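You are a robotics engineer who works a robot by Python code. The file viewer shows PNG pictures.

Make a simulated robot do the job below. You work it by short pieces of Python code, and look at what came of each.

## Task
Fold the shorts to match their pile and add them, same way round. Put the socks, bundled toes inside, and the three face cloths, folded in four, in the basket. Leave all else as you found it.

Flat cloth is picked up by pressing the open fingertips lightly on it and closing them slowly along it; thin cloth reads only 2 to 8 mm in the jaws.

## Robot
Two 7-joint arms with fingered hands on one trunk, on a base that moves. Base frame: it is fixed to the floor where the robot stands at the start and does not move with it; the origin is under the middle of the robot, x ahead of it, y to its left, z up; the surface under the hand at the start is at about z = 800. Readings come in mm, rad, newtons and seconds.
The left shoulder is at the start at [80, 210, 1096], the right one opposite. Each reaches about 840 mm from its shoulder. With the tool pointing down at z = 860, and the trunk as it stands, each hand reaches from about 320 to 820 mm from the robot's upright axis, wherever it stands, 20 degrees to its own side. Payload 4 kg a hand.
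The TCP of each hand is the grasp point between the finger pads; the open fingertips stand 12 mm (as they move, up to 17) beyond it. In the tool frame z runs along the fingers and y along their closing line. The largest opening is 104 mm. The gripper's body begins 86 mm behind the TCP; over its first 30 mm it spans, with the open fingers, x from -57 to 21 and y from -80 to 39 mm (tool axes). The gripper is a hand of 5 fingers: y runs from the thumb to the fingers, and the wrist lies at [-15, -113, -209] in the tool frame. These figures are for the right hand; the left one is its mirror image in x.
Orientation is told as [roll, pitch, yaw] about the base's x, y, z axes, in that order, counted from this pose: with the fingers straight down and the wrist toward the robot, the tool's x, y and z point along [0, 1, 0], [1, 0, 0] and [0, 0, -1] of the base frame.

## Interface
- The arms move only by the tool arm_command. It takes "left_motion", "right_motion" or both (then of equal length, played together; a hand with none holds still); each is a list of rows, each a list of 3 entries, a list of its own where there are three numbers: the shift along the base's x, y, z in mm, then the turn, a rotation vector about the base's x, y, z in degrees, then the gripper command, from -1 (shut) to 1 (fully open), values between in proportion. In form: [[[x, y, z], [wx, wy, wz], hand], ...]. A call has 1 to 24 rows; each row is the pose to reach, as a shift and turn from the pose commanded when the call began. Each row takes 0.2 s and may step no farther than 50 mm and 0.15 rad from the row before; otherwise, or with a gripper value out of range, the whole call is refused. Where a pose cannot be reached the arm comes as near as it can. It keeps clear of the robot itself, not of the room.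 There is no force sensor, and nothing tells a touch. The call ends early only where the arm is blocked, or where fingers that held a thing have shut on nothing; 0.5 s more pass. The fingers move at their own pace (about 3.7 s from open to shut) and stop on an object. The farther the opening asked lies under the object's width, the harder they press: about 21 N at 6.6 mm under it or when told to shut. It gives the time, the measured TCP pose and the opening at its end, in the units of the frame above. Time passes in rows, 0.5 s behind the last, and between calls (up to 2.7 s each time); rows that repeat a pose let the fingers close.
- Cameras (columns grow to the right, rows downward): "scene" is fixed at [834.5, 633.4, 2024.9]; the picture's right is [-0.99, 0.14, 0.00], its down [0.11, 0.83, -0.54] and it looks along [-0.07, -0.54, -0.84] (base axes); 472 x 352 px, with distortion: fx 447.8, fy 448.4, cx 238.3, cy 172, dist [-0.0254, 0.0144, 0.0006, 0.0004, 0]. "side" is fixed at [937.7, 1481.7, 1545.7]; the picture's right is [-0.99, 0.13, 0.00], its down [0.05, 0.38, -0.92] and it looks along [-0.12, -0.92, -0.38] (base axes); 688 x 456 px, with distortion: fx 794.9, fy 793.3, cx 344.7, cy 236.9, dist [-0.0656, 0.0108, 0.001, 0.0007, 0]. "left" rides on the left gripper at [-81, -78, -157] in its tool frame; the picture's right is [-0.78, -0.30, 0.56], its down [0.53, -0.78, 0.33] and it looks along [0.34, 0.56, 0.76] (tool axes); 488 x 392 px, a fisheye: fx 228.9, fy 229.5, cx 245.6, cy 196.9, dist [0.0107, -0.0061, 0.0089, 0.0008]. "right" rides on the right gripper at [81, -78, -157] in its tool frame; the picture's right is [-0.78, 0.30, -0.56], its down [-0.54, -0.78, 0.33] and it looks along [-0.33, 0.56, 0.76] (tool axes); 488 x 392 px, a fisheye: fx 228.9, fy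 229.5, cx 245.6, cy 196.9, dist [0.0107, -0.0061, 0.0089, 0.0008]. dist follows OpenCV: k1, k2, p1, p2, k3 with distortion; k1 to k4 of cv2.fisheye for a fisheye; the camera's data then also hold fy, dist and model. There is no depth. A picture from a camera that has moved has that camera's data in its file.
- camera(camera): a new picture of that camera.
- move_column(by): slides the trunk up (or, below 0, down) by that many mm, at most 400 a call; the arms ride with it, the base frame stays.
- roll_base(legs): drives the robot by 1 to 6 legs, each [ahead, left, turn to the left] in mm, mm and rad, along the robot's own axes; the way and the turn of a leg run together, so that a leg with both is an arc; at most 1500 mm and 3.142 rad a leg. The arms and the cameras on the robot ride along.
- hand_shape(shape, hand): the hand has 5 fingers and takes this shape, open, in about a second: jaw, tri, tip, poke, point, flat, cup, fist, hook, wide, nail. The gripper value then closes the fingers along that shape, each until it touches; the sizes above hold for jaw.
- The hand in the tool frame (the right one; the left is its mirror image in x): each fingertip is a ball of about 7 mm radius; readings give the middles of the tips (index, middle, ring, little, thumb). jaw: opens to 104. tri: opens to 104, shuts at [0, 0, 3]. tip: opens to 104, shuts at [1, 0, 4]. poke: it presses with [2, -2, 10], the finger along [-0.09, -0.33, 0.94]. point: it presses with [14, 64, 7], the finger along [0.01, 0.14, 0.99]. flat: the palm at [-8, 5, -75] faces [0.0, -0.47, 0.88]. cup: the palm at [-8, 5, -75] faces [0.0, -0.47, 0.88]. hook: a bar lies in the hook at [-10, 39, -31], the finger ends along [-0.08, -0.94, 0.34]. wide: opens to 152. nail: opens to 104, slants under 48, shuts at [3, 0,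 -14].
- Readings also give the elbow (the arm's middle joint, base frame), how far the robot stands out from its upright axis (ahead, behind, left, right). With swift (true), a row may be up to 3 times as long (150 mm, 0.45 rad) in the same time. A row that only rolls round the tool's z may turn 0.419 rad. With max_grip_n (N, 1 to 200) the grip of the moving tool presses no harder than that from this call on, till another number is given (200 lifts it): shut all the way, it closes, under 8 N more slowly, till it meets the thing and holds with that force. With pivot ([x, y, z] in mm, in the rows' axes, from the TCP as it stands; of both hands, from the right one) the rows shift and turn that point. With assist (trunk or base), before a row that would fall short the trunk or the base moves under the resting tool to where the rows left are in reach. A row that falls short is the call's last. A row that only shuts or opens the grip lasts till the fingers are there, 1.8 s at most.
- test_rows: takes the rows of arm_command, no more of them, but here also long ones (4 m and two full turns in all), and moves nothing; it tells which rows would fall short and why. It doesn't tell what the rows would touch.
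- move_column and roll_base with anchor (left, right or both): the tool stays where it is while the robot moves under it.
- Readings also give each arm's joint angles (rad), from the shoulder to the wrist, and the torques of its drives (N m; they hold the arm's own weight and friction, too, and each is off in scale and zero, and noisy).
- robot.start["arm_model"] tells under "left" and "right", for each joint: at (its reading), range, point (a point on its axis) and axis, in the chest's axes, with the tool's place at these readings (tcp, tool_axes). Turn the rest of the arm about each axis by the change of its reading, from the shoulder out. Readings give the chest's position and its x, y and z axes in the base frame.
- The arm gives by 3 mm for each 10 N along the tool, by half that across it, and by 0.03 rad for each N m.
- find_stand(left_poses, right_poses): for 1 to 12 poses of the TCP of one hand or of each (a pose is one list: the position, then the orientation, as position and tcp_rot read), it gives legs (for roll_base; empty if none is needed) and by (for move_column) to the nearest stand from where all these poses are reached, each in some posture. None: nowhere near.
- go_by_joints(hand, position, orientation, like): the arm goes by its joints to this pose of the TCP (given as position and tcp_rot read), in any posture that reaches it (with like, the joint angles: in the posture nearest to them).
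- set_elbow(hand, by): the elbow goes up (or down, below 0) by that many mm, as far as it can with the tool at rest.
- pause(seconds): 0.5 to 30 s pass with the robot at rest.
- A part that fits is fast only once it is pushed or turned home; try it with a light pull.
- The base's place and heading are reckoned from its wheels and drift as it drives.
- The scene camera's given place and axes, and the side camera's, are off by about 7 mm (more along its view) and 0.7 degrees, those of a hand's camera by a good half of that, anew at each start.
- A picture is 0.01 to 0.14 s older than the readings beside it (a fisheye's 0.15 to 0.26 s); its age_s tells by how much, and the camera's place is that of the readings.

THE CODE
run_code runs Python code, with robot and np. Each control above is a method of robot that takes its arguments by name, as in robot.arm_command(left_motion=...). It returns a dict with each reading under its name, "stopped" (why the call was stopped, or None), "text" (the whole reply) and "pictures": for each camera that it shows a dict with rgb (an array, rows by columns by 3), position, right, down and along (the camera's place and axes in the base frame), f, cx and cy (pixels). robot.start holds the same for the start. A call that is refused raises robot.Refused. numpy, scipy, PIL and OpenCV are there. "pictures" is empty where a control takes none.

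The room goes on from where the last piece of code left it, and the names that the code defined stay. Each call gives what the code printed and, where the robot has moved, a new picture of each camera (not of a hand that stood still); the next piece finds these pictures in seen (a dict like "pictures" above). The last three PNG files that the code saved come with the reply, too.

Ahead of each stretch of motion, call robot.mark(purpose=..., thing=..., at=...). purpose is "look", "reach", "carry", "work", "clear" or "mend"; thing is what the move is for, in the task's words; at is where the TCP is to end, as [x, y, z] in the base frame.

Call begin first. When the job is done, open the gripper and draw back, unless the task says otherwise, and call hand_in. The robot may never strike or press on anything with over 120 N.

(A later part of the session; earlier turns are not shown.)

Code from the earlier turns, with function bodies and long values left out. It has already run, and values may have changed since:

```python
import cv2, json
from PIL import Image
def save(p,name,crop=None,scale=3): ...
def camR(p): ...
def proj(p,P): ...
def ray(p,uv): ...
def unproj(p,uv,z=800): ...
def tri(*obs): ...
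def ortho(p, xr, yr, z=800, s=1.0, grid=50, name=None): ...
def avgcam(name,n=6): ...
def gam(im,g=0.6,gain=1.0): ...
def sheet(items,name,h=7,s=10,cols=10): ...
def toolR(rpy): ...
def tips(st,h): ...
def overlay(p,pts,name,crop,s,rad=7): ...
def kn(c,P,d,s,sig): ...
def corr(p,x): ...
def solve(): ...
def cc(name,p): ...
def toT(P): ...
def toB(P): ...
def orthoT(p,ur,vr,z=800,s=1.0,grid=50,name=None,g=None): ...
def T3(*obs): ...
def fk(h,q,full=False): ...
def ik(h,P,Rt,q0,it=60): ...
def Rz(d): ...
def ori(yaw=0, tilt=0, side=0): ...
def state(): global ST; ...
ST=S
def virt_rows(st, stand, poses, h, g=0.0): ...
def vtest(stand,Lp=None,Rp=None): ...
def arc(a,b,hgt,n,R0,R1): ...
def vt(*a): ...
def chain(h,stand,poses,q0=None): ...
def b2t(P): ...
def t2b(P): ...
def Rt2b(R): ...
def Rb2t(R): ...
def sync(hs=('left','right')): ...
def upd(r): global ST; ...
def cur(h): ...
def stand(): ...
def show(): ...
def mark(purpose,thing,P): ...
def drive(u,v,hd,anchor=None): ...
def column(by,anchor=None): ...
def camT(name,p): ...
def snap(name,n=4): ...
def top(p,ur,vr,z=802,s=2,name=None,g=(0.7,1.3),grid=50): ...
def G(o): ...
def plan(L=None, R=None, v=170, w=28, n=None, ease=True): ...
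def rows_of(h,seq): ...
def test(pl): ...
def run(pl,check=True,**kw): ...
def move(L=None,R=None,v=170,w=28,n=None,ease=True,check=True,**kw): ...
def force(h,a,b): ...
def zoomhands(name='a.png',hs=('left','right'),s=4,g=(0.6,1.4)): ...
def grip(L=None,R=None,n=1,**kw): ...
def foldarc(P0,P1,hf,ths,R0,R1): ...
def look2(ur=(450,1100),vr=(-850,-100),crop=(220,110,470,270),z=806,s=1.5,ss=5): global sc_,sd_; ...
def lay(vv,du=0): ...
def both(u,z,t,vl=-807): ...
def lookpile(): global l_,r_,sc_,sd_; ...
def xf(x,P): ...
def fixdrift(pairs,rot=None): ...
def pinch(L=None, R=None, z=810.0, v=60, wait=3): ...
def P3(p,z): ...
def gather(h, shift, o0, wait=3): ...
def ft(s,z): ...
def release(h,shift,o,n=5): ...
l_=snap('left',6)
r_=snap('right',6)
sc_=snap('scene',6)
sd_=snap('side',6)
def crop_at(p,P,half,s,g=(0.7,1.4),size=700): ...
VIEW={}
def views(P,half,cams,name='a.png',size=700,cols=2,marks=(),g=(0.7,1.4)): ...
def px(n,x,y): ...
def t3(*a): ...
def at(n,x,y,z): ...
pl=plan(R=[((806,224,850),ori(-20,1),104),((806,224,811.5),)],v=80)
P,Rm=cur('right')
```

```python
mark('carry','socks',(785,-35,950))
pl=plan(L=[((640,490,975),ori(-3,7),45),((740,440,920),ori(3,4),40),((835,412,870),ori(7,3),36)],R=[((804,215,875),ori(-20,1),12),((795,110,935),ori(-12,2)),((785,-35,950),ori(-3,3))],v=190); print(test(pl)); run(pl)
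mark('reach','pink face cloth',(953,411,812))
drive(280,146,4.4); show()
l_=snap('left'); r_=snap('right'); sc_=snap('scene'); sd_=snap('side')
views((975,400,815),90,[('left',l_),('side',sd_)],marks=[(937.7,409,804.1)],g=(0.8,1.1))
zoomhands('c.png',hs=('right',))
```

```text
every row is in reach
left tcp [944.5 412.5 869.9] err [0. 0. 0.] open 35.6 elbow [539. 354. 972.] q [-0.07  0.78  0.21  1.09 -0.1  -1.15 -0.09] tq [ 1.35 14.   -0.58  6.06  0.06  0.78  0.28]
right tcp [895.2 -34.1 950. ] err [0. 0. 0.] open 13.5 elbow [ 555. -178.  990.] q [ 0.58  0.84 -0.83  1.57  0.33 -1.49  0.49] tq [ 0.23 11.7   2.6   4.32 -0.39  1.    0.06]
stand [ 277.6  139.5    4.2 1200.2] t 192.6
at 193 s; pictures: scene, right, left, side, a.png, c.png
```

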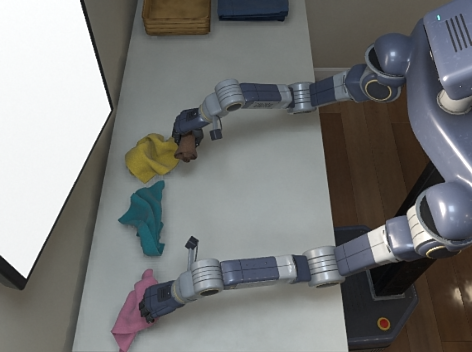

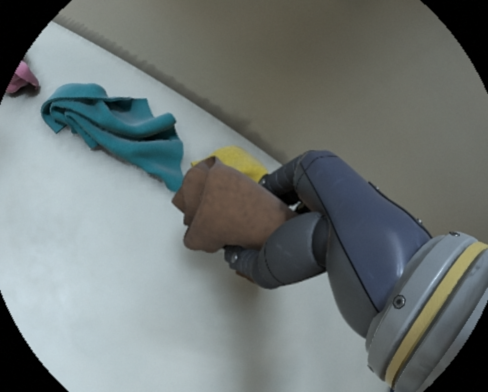

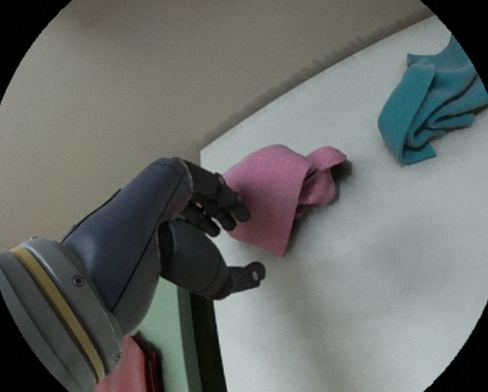

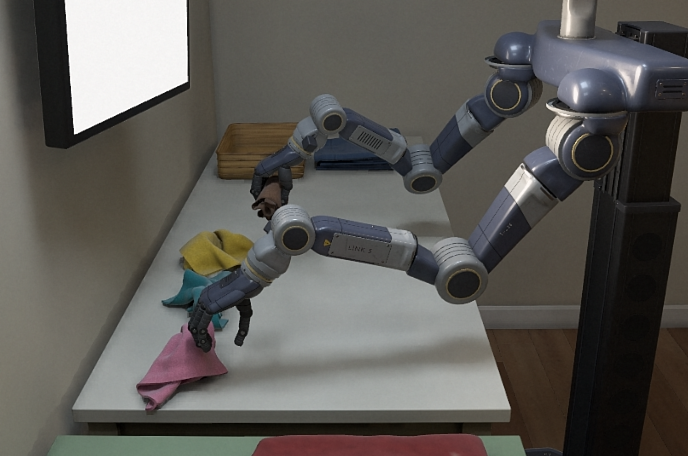

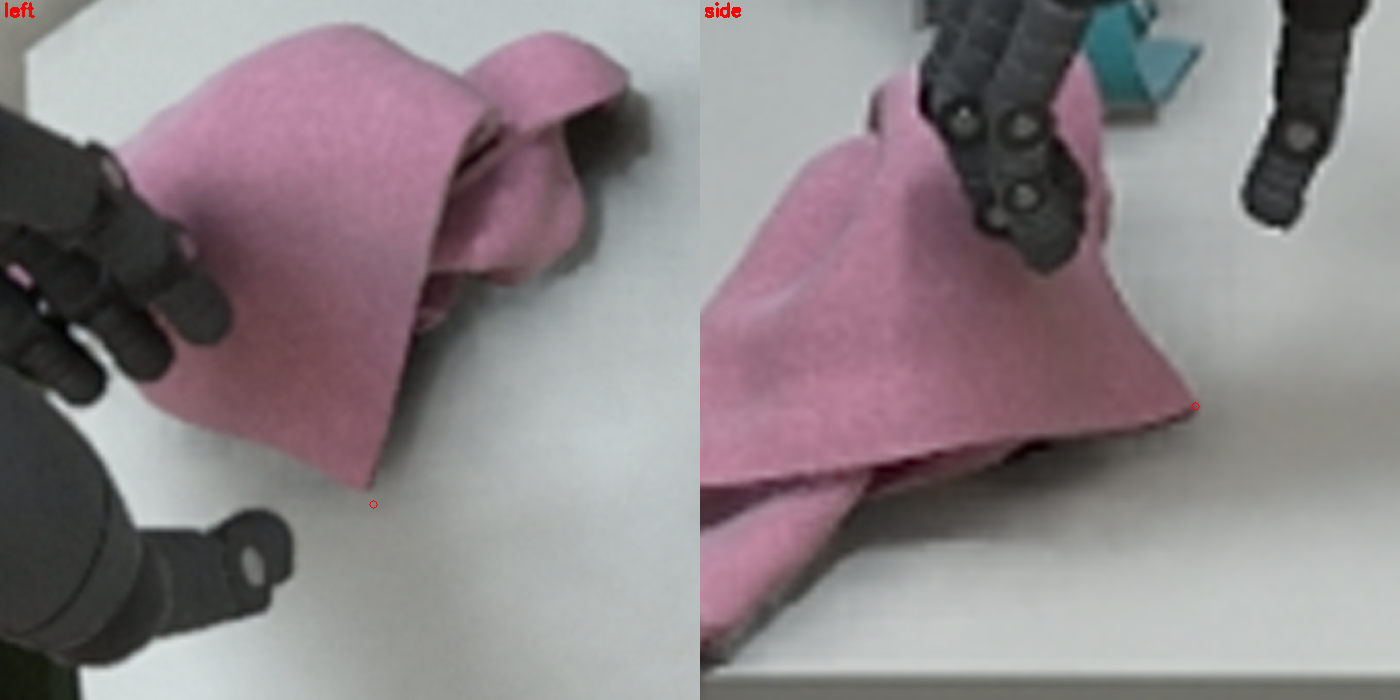

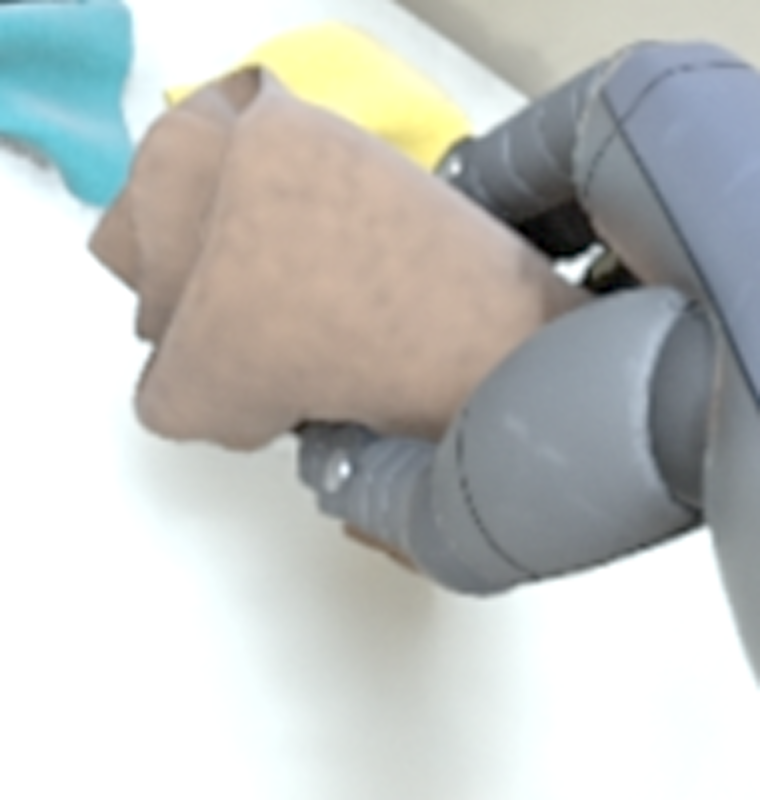

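```python
c=at('left',367,488,804); print(c, at('left',430,322,806), at('side',1040,445,806))
fixdrift([(c[:2],(937.7,409))],rot=0)
pl=plan(L=[((950,409,840),ori(7,2),30),((953,409,810),)],v=55); print(test(pl)); run(pl); show(); print(tips(ST,'left')[:,2]-7)
l_=snap('left'); a=crop_at(l_,b2t(ST['left_position']),70,0,g=(.7,1.3))[0]
run({'left':gather('left',(0,0,0),30,wait=3)},check=False); show(); print(ST['left_fingertips'])
l_=snap('left'); sd_=snap('side'); b=crop_at(l_,b2t(ST['left_position']),70,0,g=(.7,1.3))[0]; c=crop_at(sd_,b2t(ST['left_position']),70,0,g=(.7,1.3))[0]
Image.fromarray(np.hstack([a,b,c])).save('a.png')
```

```text
[942.5 409.6 804. ] [976.9 380.  806. ] [973.2 429.8 806. ]
drift [-4.01 10.8   0.7 ] res 0.0
every row is in reach
left tcp [954.8 409.1 819.8] err [1.8 0.1 9.8] open 30.0 elbow [536. 354. 974.] q [-0.06  0.79  0.21  0.89 -0.1  -0.96 -0.07] tq [ 2.    6.5  -0.18  1.25 -0.38 -0.42  0.14]
right tcp [889.  -35.5 950.7] err [-1.4 -0.8  0.7] open 13.5 elbow [ 550. -179.  990.] q [ 0.57  0.84 -0.83  1.57  0.33 -1.49  0.49] tq [ 0.06 12.14  2.89  3.95 -0.32  0.96  0.08]
stand [ 272.8  138.9    4.2 1200.4] t 194.5
[810.98 811.41 814.17 826.47 808.75]
left tcp [954. 409. 814.] err [ 1. -0.  4.] open 0.0 elbow [537. 354. 974.] q [-0.06  0.79  0.21  0.88 -0.1  -0.97 -0.07] tq [ 1.59 10.85 -0.11  3.75 -0.15  0.04  0.19]
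right tcp [889.8 -34.9 950.5] err [-0.6 -0.3  0.5] open 13.5 elbow [ 550. -179.  990.] q [ 0.58  0.84 -0.83  1.57  0.33 -1.49  0.49] tq [ 0.46 11.63  2.56  4.14 -0.4   0.99  0.08]
stand [ 272.8  138.9    4.2 1200.2] t 198.8
[[-6.3, 3.7, 3.7], [12.4, -0.9, 2.7], [28.1, 0.3, 0.1], [43.0, 2.3, -11.8], [2.4, 1.4, 1.6]]
at 199 s; pictures: scene, left, side
```

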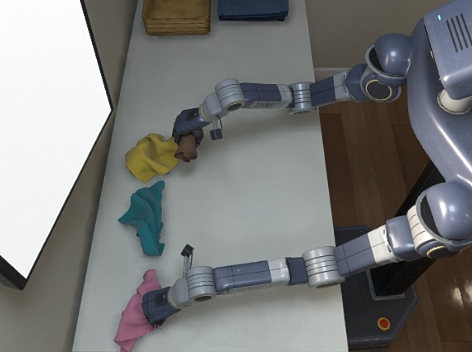

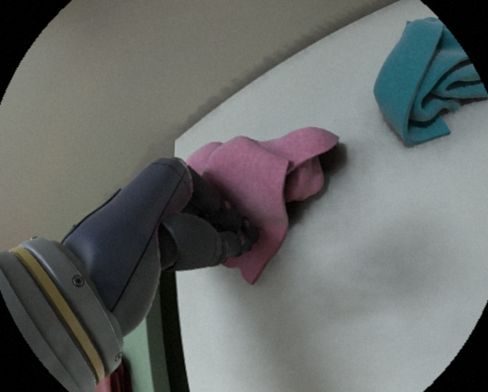

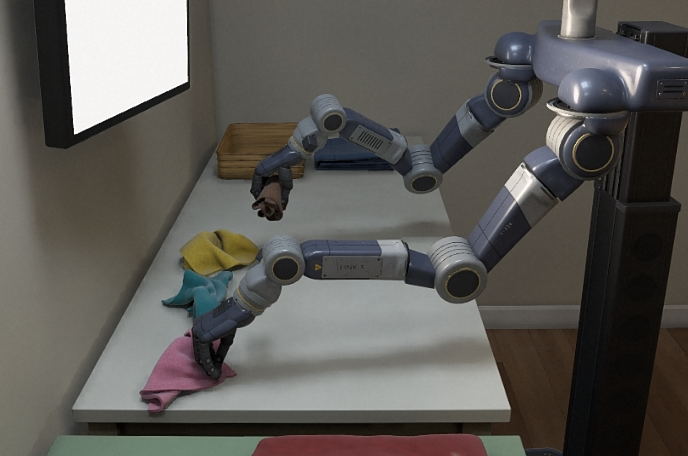

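```python
sc_=snap('scene'); views((950,405,810),90,[('left',l_),('side',sd_),('scene',sc_)],g=(0.7,1.3),size=650,cols=3)
```

```text
at 199 s; pictures: a.png
```

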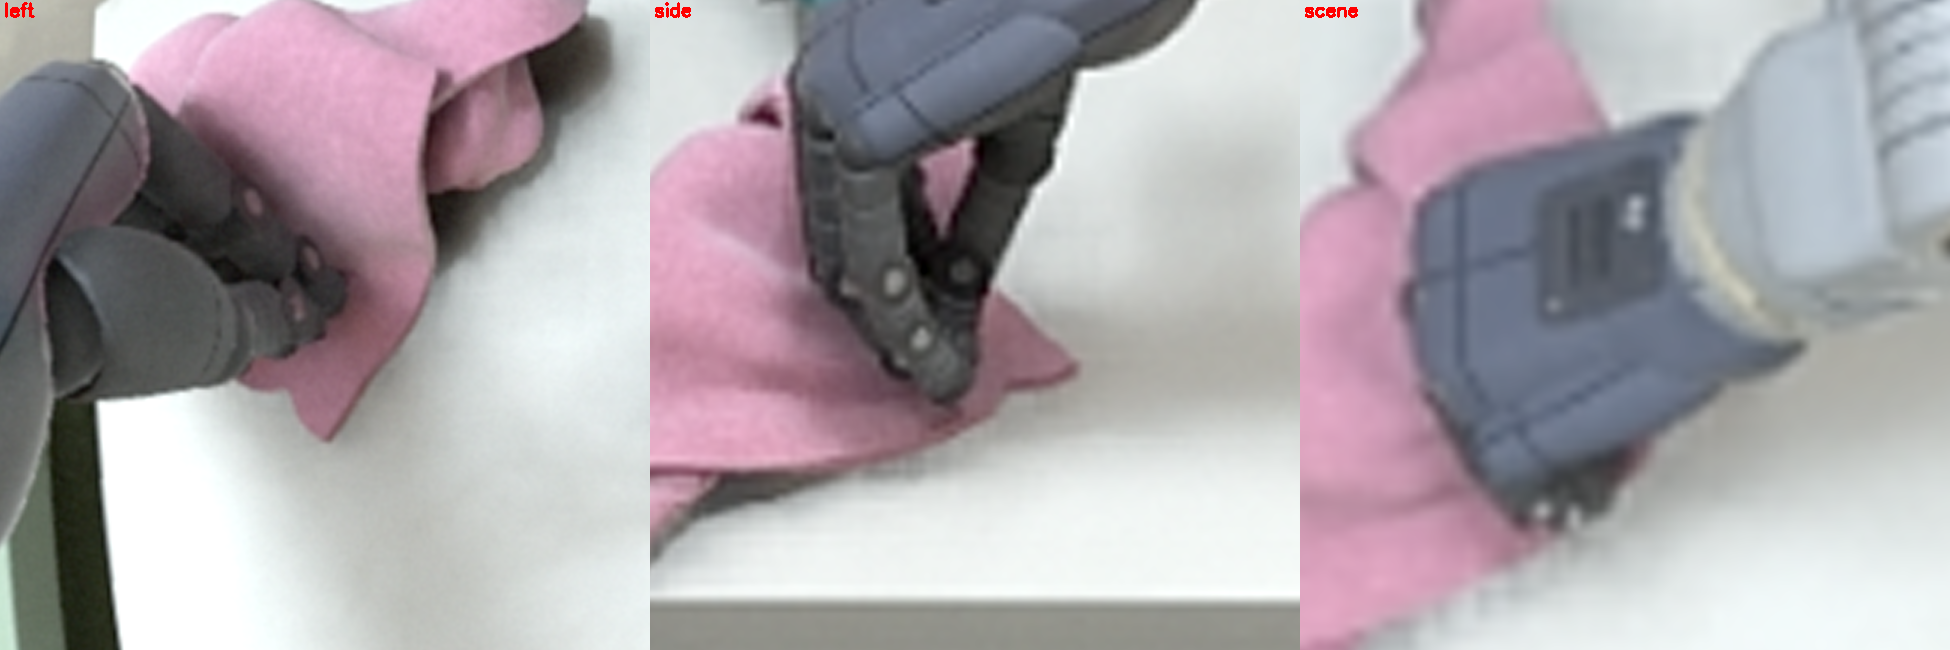

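```python
c,e=t3(('left',328,441),('side',1080,370)); print(c,e)
mark('mend','pink face cloth',(c[0]+17,c[1]-2,810))
P0,Rm=cur('left'); Pg=np.array([c[0]+17,c[1]-3,810.5])
seq=[(P0+[0,0,8],Rm,-1.0),(P0+[0,0,16],Rm,G(10))]+[(P0+[0,0,16]+(Pg-P0)*[1,1,0]*t,ori(7-7*t,2),G(32)) for t in np.linspace(.15,1,6)]+[(Pg+[0,0,dz],ori(0,2),G(32)) for dz in(10,4,0)]
run({'left':seq}); show(); print(tips(ST,'left')[:,2]-7)
l_=snap('left'); sd_=snap('side'); views(Pg,70,[('left',l_),('side',sd_)],g=(0.7,1.3))
```

```text
[920.4 415.8 802.7] [0.0, 0.0]
left tcp [937.4 413.1 813.6] err [0.  0.3 3.1] open 30.7 elbow [525. 361. 965.] q [-0.03  0.73  0.21  0.96  0.02 -1.01 -0.26] tq [ 1.4  11.41 -0.55  4.26  0.06  0.4   0.23]
right tcp [889.6 -34.9 950.7] err [-0.8 -0.2  0.7] open 13.5 elbow [ 550. -179.  990.] q [ 0.58  0.84 -0.83  1.57  0.33 -1.49  0.49] tq [ 0.79 11.21  2.87  3.82 -0.36  1.04  0.09]
stand [ 272.8  138.9    4.2 1200.3] t 201.3
[803.7  803.52 807.65 819.41 802.35]
at 201 s; pictures: scene, left, side, a.png
```

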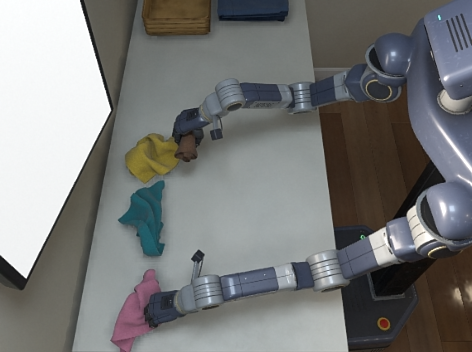

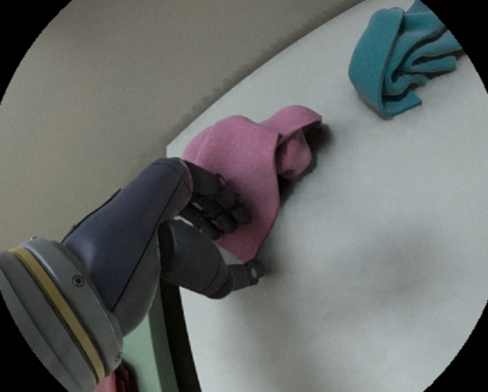

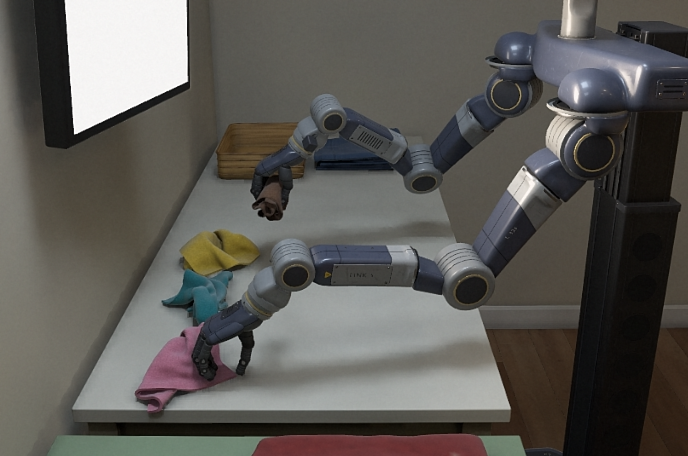

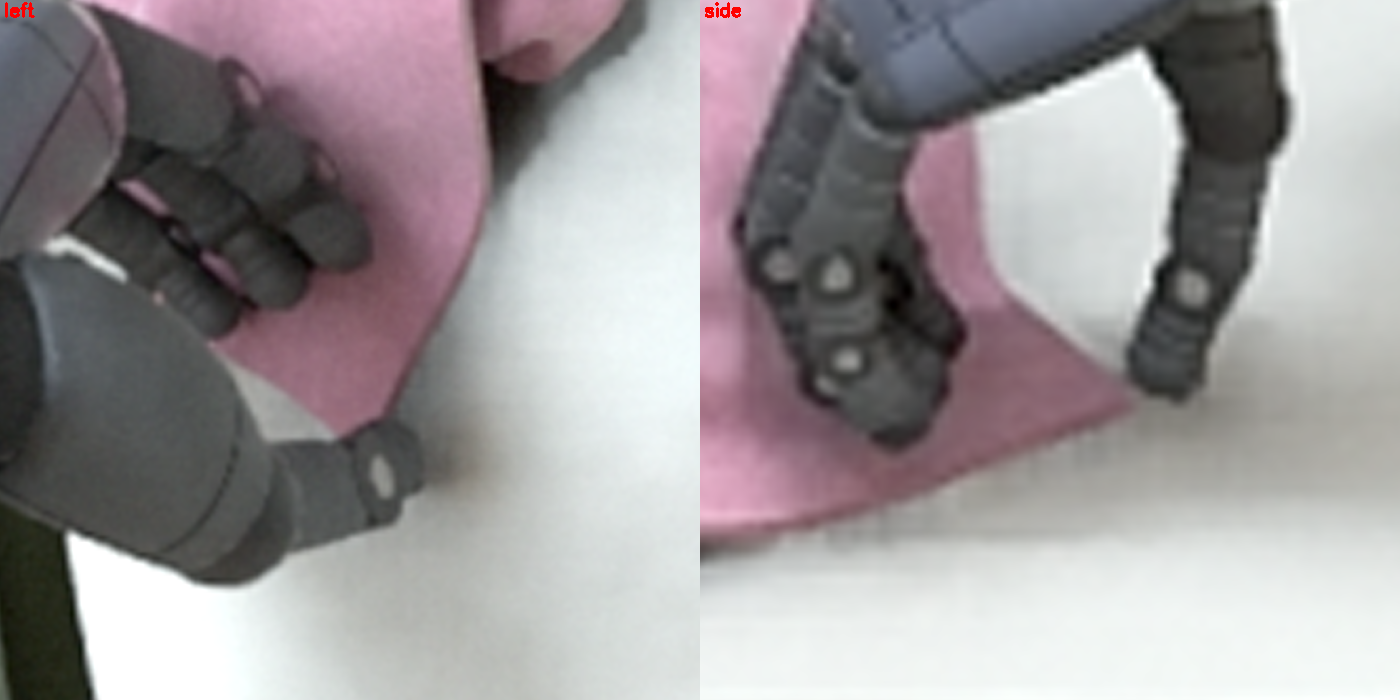

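```python
P0,R0=cur('left'); Rn=ori(-5,6)
piv=np.array([2.,22,4]); Pn=P0+R0@piv-Rn@piv; Pn[2]-=0.5
seq=[((P0+Pn)/2,ori(-2.5,4),G(32)),(Pn,Rn,G(32)),(Pn,Rn,G(32))]
run({'left':seq}); show(); print(tips(ST,'left')[:,2]-7)
P,Rm=cur('left'); seq=gather('left',(0,0,0),30,wait=2)
seq=[(p+[0,0,min(1,i/6)*1.0],r,g) for i,(p,r,g) in enumerate(seq)]
run({'left':seq},check=False); show(); print(ST['left_fingertips'])
l_=snap('left'); sd_=snap('side'); views(b2t(ST['left_position']),70,[('left',l_),('side',sd_)],g=(0.7,1.3))
```

```text
left tcp [937.4 414.5 814. ] err [ 0.3 -0.3  5.6] open 35.0 elbow [516. 364. 958.] q [-0.    0.7   0.21  0.99  0.14 -0.97 -0.41] tq [ 2.07  9.45 -0.13  3.39 -0.4   0.48  0.09]
right tcp [889.6 -35.2 950.4] err [-0.7 -0.5  0.4] open 13.5 elbow [ 550. -179.  990.] q [ 0.57  0.84 -0.83  1.57  0.33 -1.49  0.49] tq [ 0.39 11.86  2.25  4.32 -0.32  0.93  0.11]
stand [ 272.8  138.9    4.2 1200.2] t 202.4
[805.44 805.46 809.58 821.45 802.32]
left tcp [937.7 415.4 812.9] err [0.6 0.7 3.5] open 3.0 elbow [514. 364. 957.] q [-0.    0.69  0.21  1.    0.14 -0.96 -0.41] tq [ 1.04 10.56 -0.44  3.81  0.05  0.14  0.24]
right tcp [890.  -34.7 950.5] err [-0.4 -0.1  0.5] open 13.5 elbow [ 550. -179.  990.] q [ 0.58  0.84 -0.83  1.57  0.33 -1.49  0.49] tq [ 0.75 11.39  2.76  4.3  -0.4   0.93  0.12]
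stand [ 272.8  138.9    4.2 1200.2] t 205.2
[[-7.5, 12.6, 5.3], [10.3, 2.5, 0.7], [28.1, 3.2, 0.1], [43.0, 4.6, -11.6], [-2.1, 0.7, 0.0]]
at 205 s; pictures: scene, left, side, a.png
```

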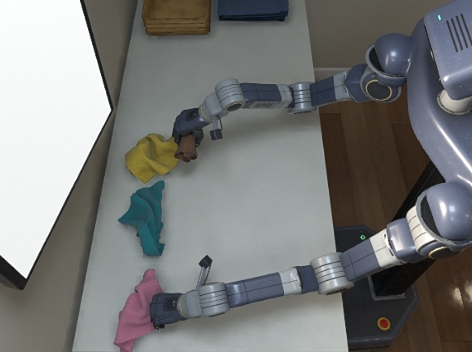

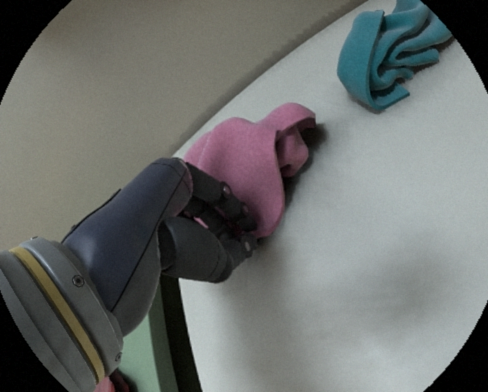

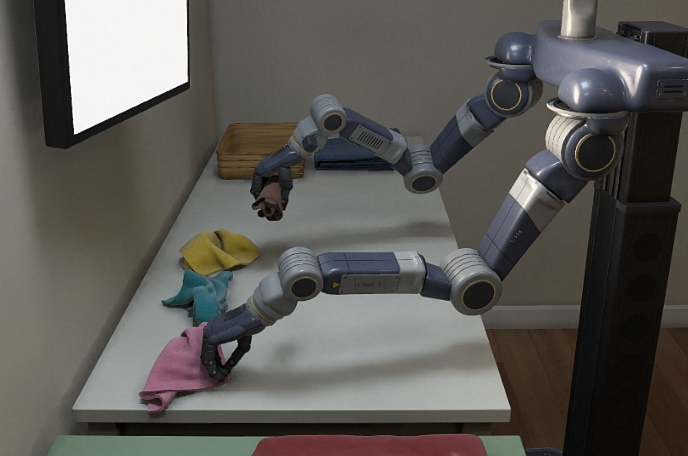

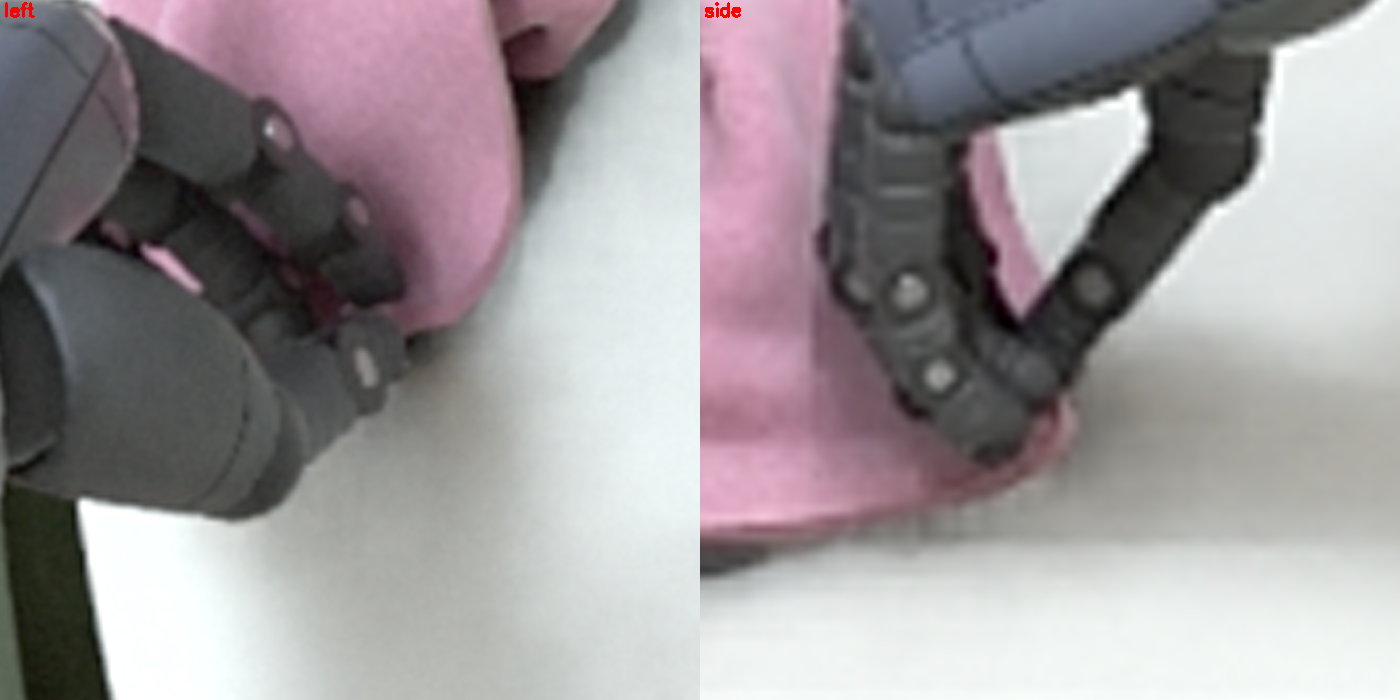

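```python
mark('carry','pink face cloth',(900,390,1150))
try:
    move(L=[((937,415,835),),((935,412,880),ori(-3,8))],v=80)
except RuntimeError as e: print(e); sync()
show(); print(ST['left_fingertips'])
l_=snap('left'); sd_=snap('side'); views(b2t(ST['left_position']),90,[('left',l_),('side',sd_)],g=(0.7,1.3))
```

```text
left tcp [934.2 412.1 880.4] err [-0.8  0.1  0.4] open 0.0 elbow [521. 362. 962.] q [-0.02  0.72  0.21  1.18  0.1  -1.13 -0.32] tq [ 1.5  13.83 -0.56  5.67  0.31  0.91  0.3 ]
right tcp [890.2 -34.7 950.3] err [-0.2 -0.   0.3] open 13.5 elbow [ 550. -179.  990.] q [ 0.58  0.84 -0.83  1.57  0.33 -1.49  0.49] tq [ 0.36 11.45  2.69  4.03 -0.35  0.95  0.14]
stand [ 272.8  138.9    4.2 1200.2] t 206.9
[[-6.9, 10.5, 5.3], [10.8, 2.6, 2.0], [27.9, 0.3, 0.5], [42.1, 1.7, -11.5], [-0.1, 1.8, 0.4]]
at 207 s; pictures: scene, left, side, a.png
```

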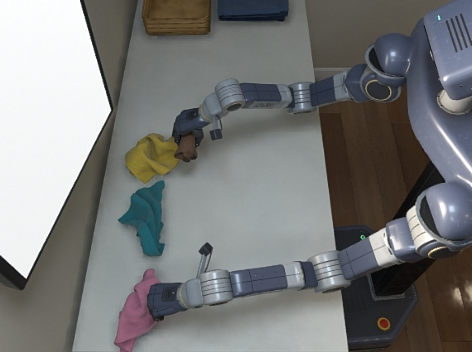

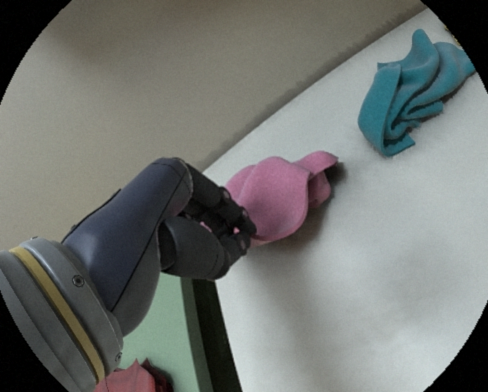

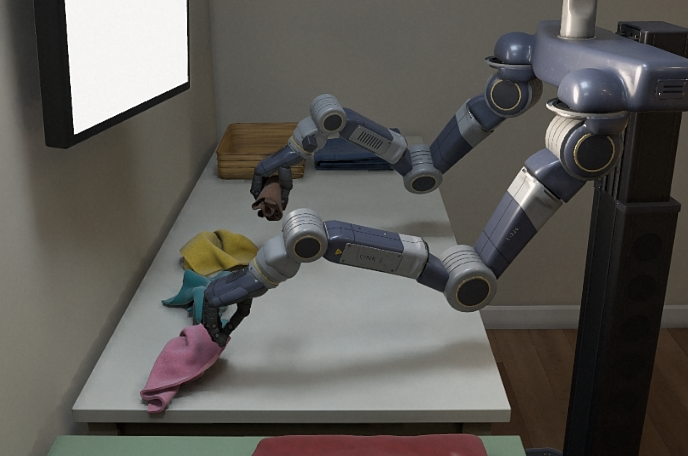

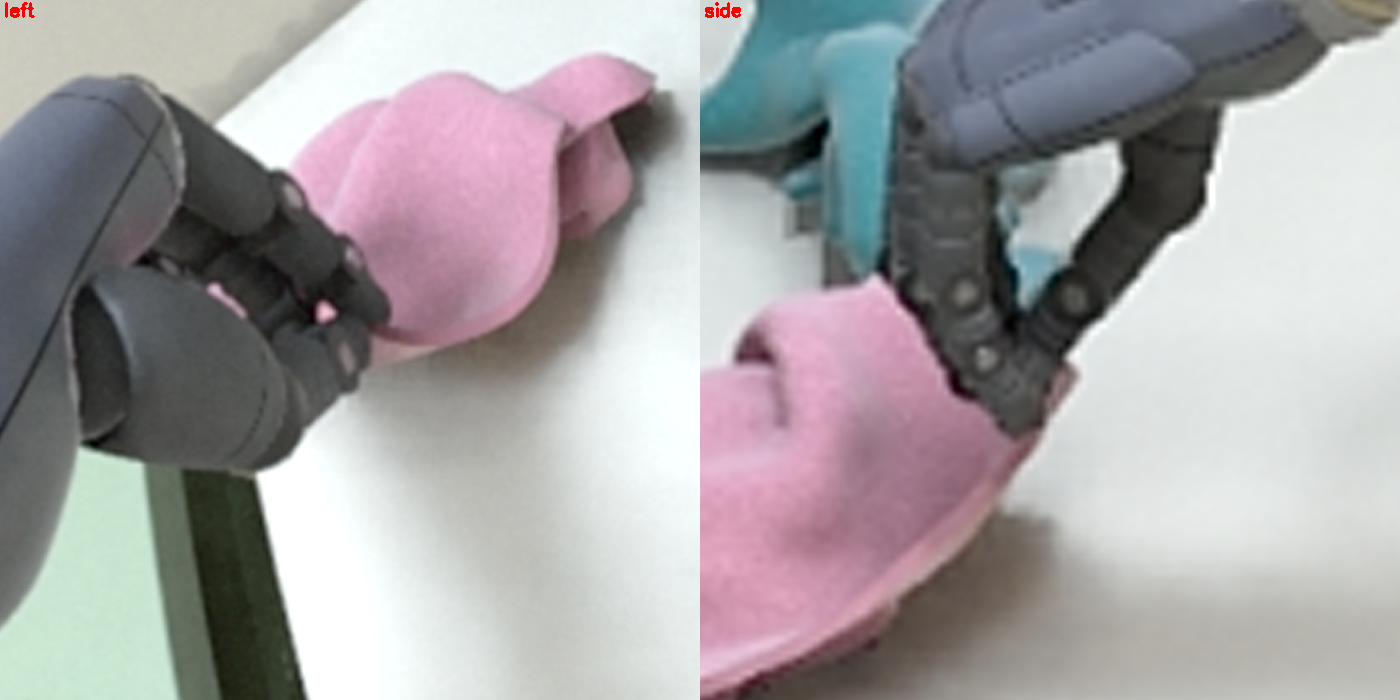

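```python
try:
    move(L=[((915,395,980),ori(-5,14)),((850,355,1110),ori(-8,22)),((800,330,1200),ori(-10,28))],v=150)
except RuntimeError as e: print(e); sync()
show(); print(ST['left_fingertips'])
l_=snap('left'); sd_=snap('side'); sc_=snap('scene'); r_=snap('right'); views((800,330,1030),230,[('left',l_),('side',sd_),('scene',sc_),('right',r_)],g=(0.7,1.3))
```

```text
left tcp [ 799.8  329.5 1200.3] err [-0.2 -0.5  0.3] open 0.0 elbow [ 589.  340. 1035.] q [-0.13  1.06  0.15  1.97  0.13 -1.91 -0.16] tq [ 1.56 11.56 -0.22  1.16  0.21  1.26  0.32]
right tcp [890.2 -34.8 950.3] err [-0.2 -0.1  0.3] open 13.5 elbow [ 550. -179.  990.] q [ 0.58  0.84 -0.83  1.57  0.33 -1.49  0.49] tq [ 0.65 11.55  2.53  4.   -0.37  0.98  0.08]
stand [ 272.8  138.9    4.2 1200.3] t 210.2
[[-6.9, 10.5, 5.3], [10.8, 2.6, 2.0], [27.9, 0.3, 0.5], [42.1, 1.7, -11.5], [-0.1, 1.8, 0.4]]
at 215 s; pictures: scene, left, side, a.png
```

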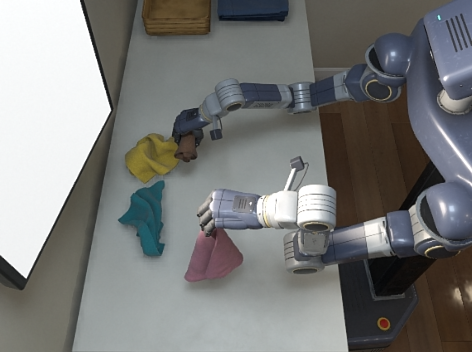

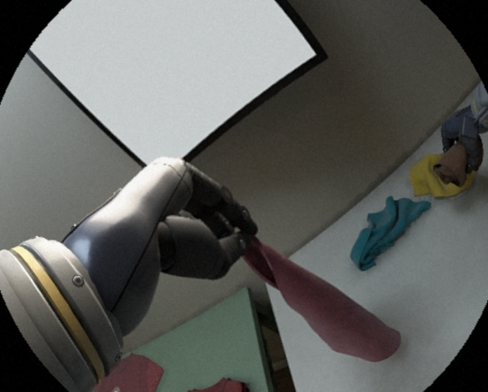

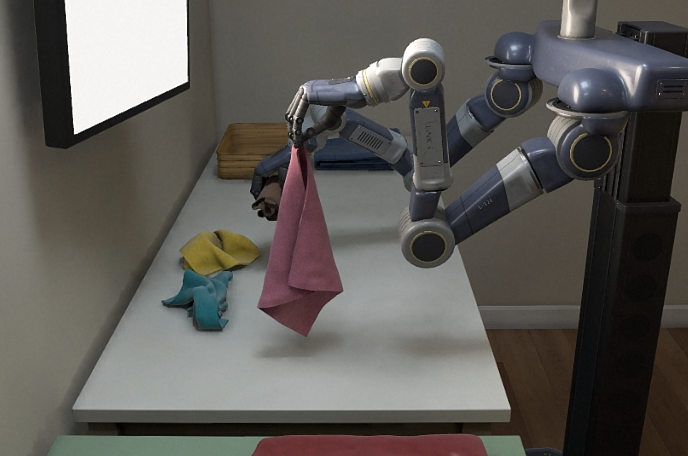

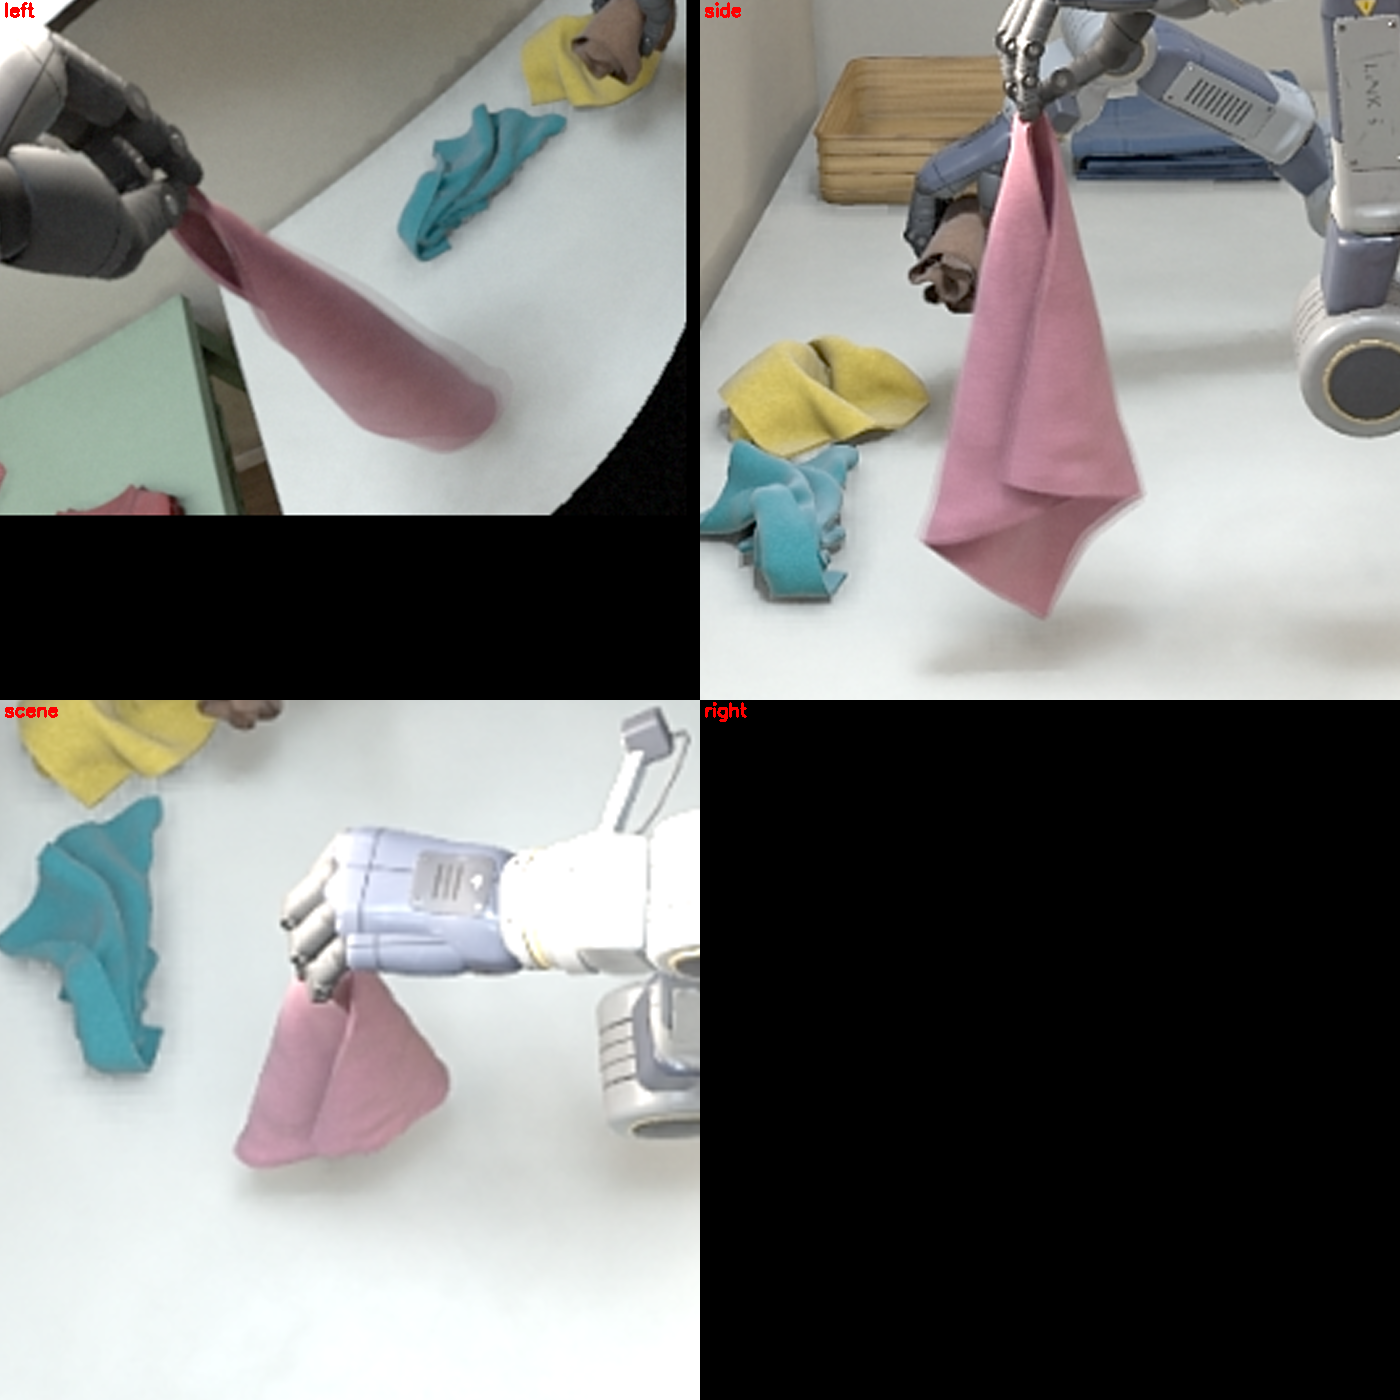

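```python
import inspect
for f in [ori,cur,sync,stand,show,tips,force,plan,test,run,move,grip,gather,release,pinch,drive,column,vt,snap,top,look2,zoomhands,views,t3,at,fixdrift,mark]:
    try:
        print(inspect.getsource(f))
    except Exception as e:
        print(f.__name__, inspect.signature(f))
show()
```

```text
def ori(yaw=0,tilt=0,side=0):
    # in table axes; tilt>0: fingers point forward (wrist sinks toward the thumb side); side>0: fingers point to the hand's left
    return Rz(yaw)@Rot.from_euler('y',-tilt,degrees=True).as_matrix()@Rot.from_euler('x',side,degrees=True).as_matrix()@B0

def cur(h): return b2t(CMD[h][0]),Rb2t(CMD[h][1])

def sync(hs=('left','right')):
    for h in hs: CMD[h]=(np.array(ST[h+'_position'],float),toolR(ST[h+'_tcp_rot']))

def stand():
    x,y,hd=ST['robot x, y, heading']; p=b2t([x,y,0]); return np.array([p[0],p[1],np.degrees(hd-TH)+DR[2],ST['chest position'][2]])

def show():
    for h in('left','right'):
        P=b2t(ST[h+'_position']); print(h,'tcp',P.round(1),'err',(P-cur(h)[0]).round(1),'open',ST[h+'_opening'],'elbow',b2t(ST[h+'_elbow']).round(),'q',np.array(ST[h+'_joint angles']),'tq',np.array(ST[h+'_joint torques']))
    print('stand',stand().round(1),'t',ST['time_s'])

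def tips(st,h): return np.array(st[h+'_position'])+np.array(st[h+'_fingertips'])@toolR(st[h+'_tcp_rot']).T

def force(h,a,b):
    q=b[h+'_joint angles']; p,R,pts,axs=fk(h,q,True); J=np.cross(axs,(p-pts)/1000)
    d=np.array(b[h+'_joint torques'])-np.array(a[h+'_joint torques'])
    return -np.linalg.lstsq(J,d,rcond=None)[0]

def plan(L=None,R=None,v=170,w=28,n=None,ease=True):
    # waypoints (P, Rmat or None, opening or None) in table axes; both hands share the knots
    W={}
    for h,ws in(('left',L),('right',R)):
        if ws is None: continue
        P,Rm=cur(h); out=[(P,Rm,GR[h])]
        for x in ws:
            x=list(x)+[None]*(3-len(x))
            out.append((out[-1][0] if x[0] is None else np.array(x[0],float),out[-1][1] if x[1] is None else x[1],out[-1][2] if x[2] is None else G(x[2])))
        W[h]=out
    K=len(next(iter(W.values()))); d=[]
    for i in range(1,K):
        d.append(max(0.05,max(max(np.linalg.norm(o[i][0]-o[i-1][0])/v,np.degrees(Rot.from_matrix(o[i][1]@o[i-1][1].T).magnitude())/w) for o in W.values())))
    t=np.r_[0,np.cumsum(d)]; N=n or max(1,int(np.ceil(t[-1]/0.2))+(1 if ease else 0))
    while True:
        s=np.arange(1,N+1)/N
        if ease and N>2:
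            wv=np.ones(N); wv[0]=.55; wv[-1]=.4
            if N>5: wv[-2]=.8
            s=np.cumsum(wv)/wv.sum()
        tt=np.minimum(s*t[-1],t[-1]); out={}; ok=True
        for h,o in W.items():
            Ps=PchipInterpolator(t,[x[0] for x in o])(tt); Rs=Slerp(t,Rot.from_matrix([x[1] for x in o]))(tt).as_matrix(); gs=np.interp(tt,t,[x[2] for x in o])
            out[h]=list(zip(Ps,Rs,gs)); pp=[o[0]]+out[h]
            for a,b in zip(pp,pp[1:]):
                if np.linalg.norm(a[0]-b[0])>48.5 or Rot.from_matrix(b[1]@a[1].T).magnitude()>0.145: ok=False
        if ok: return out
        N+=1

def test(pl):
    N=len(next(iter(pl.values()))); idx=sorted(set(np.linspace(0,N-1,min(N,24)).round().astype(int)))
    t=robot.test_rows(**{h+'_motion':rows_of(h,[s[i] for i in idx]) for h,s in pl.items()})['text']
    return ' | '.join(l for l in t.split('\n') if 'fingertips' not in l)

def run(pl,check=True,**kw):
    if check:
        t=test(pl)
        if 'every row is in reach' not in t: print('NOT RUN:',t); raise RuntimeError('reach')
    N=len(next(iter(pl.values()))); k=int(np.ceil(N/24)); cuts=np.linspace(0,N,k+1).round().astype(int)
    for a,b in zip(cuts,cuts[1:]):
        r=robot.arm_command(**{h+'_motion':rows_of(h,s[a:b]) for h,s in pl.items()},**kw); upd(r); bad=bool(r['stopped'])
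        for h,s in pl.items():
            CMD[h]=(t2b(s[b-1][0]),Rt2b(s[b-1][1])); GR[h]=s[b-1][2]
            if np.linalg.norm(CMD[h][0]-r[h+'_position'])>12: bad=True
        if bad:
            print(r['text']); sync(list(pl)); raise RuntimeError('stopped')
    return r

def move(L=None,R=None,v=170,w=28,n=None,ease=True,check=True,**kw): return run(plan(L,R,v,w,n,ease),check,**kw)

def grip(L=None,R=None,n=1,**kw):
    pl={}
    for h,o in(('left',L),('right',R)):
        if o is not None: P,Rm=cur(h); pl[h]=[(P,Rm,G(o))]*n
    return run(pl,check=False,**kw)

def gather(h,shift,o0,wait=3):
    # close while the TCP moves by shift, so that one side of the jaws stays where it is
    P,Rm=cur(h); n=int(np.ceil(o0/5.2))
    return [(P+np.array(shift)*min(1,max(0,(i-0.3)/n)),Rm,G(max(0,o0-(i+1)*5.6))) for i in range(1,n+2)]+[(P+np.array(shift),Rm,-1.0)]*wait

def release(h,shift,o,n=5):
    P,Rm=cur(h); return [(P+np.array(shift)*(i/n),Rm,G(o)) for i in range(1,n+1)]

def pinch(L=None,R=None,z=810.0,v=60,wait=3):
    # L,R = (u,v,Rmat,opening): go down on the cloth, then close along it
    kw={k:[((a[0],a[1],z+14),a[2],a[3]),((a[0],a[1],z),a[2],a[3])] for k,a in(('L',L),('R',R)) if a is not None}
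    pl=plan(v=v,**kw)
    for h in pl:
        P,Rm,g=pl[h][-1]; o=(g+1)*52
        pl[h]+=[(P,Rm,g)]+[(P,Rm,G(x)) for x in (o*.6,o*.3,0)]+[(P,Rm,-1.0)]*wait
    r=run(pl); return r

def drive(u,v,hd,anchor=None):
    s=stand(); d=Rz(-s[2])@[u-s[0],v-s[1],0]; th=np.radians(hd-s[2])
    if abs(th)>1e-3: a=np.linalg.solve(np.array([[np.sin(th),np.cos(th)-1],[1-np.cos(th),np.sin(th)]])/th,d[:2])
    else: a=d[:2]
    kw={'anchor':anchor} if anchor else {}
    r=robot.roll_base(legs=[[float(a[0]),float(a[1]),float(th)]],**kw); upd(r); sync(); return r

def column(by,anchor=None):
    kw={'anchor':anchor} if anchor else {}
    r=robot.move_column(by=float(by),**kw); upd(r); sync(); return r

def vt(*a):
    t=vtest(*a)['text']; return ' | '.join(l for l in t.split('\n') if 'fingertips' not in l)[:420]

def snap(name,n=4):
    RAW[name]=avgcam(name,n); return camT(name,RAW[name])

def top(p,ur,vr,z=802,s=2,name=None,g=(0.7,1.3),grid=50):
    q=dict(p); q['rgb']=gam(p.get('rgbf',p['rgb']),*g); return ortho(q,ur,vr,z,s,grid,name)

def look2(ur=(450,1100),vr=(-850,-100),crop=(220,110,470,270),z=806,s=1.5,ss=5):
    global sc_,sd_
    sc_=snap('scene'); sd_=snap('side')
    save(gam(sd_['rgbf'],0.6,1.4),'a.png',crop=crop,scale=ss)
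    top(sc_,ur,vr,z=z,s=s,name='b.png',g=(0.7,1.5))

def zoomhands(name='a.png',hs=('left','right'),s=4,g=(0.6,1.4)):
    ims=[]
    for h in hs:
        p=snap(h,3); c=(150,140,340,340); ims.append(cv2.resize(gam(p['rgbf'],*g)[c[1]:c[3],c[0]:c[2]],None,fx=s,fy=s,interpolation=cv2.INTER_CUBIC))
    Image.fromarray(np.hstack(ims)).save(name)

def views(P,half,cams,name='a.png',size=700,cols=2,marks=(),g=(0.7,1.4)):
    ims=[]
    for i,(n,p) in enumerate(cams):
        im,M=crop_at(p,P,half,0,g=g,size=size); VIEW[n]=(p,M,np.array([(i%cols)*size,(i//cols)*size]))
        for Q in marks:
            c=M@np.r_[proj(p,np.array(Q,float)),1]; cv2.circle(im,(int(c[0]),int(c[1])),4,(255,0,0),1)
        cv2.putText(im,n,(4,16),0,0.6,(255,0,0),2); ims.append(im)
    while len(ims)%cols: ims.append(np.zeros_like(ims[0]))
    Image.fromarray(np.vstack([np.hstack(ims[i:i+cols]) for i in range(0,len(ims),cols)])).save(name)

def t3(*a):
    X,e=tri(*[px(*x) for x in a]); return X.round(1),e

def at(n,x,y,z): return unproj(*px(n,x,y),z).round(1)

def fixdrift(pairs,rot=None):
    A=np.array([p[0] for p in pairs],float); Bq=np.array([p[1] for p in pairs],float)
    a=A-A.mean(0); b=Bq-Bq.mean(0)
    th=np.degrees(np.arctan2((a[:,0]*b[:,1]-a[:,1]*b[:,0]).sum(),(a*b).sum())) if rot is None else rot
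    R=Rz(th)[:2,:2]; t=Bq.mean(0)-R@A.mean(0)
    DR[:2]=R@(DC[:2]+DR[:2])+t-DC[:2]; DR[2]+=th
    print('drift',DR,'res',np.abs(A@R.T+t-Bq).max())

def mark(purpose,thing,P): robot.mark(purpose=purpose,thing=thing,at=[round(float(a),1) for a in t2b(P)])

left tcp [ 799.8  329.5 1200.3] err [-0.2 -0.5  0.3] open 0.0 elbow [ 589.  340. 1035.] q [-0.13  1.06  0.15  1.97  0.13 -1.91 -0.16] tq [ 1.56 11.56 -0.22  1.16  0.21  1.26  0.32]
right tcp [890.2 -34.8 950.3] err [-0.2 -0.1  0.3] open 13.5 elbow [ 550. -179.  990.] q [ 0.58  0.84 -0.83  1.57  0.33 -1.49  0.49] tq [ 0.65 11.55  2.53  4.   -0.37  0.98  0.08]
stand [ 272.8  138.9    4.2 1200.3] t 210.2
at 215 s; pictures: none, as the robot has not moved
```

```python
sc_=snap('scene'); sd_=snap('side')
save(gam(sd_['rgbf'],0.7,1.3),'a.png',scale=2.5)
save(gam(sc_['rgbf'],0.7,1.3),'b.png',scale=3.5)
```

```text
at 215 s; pictures: a.png, b.png
```

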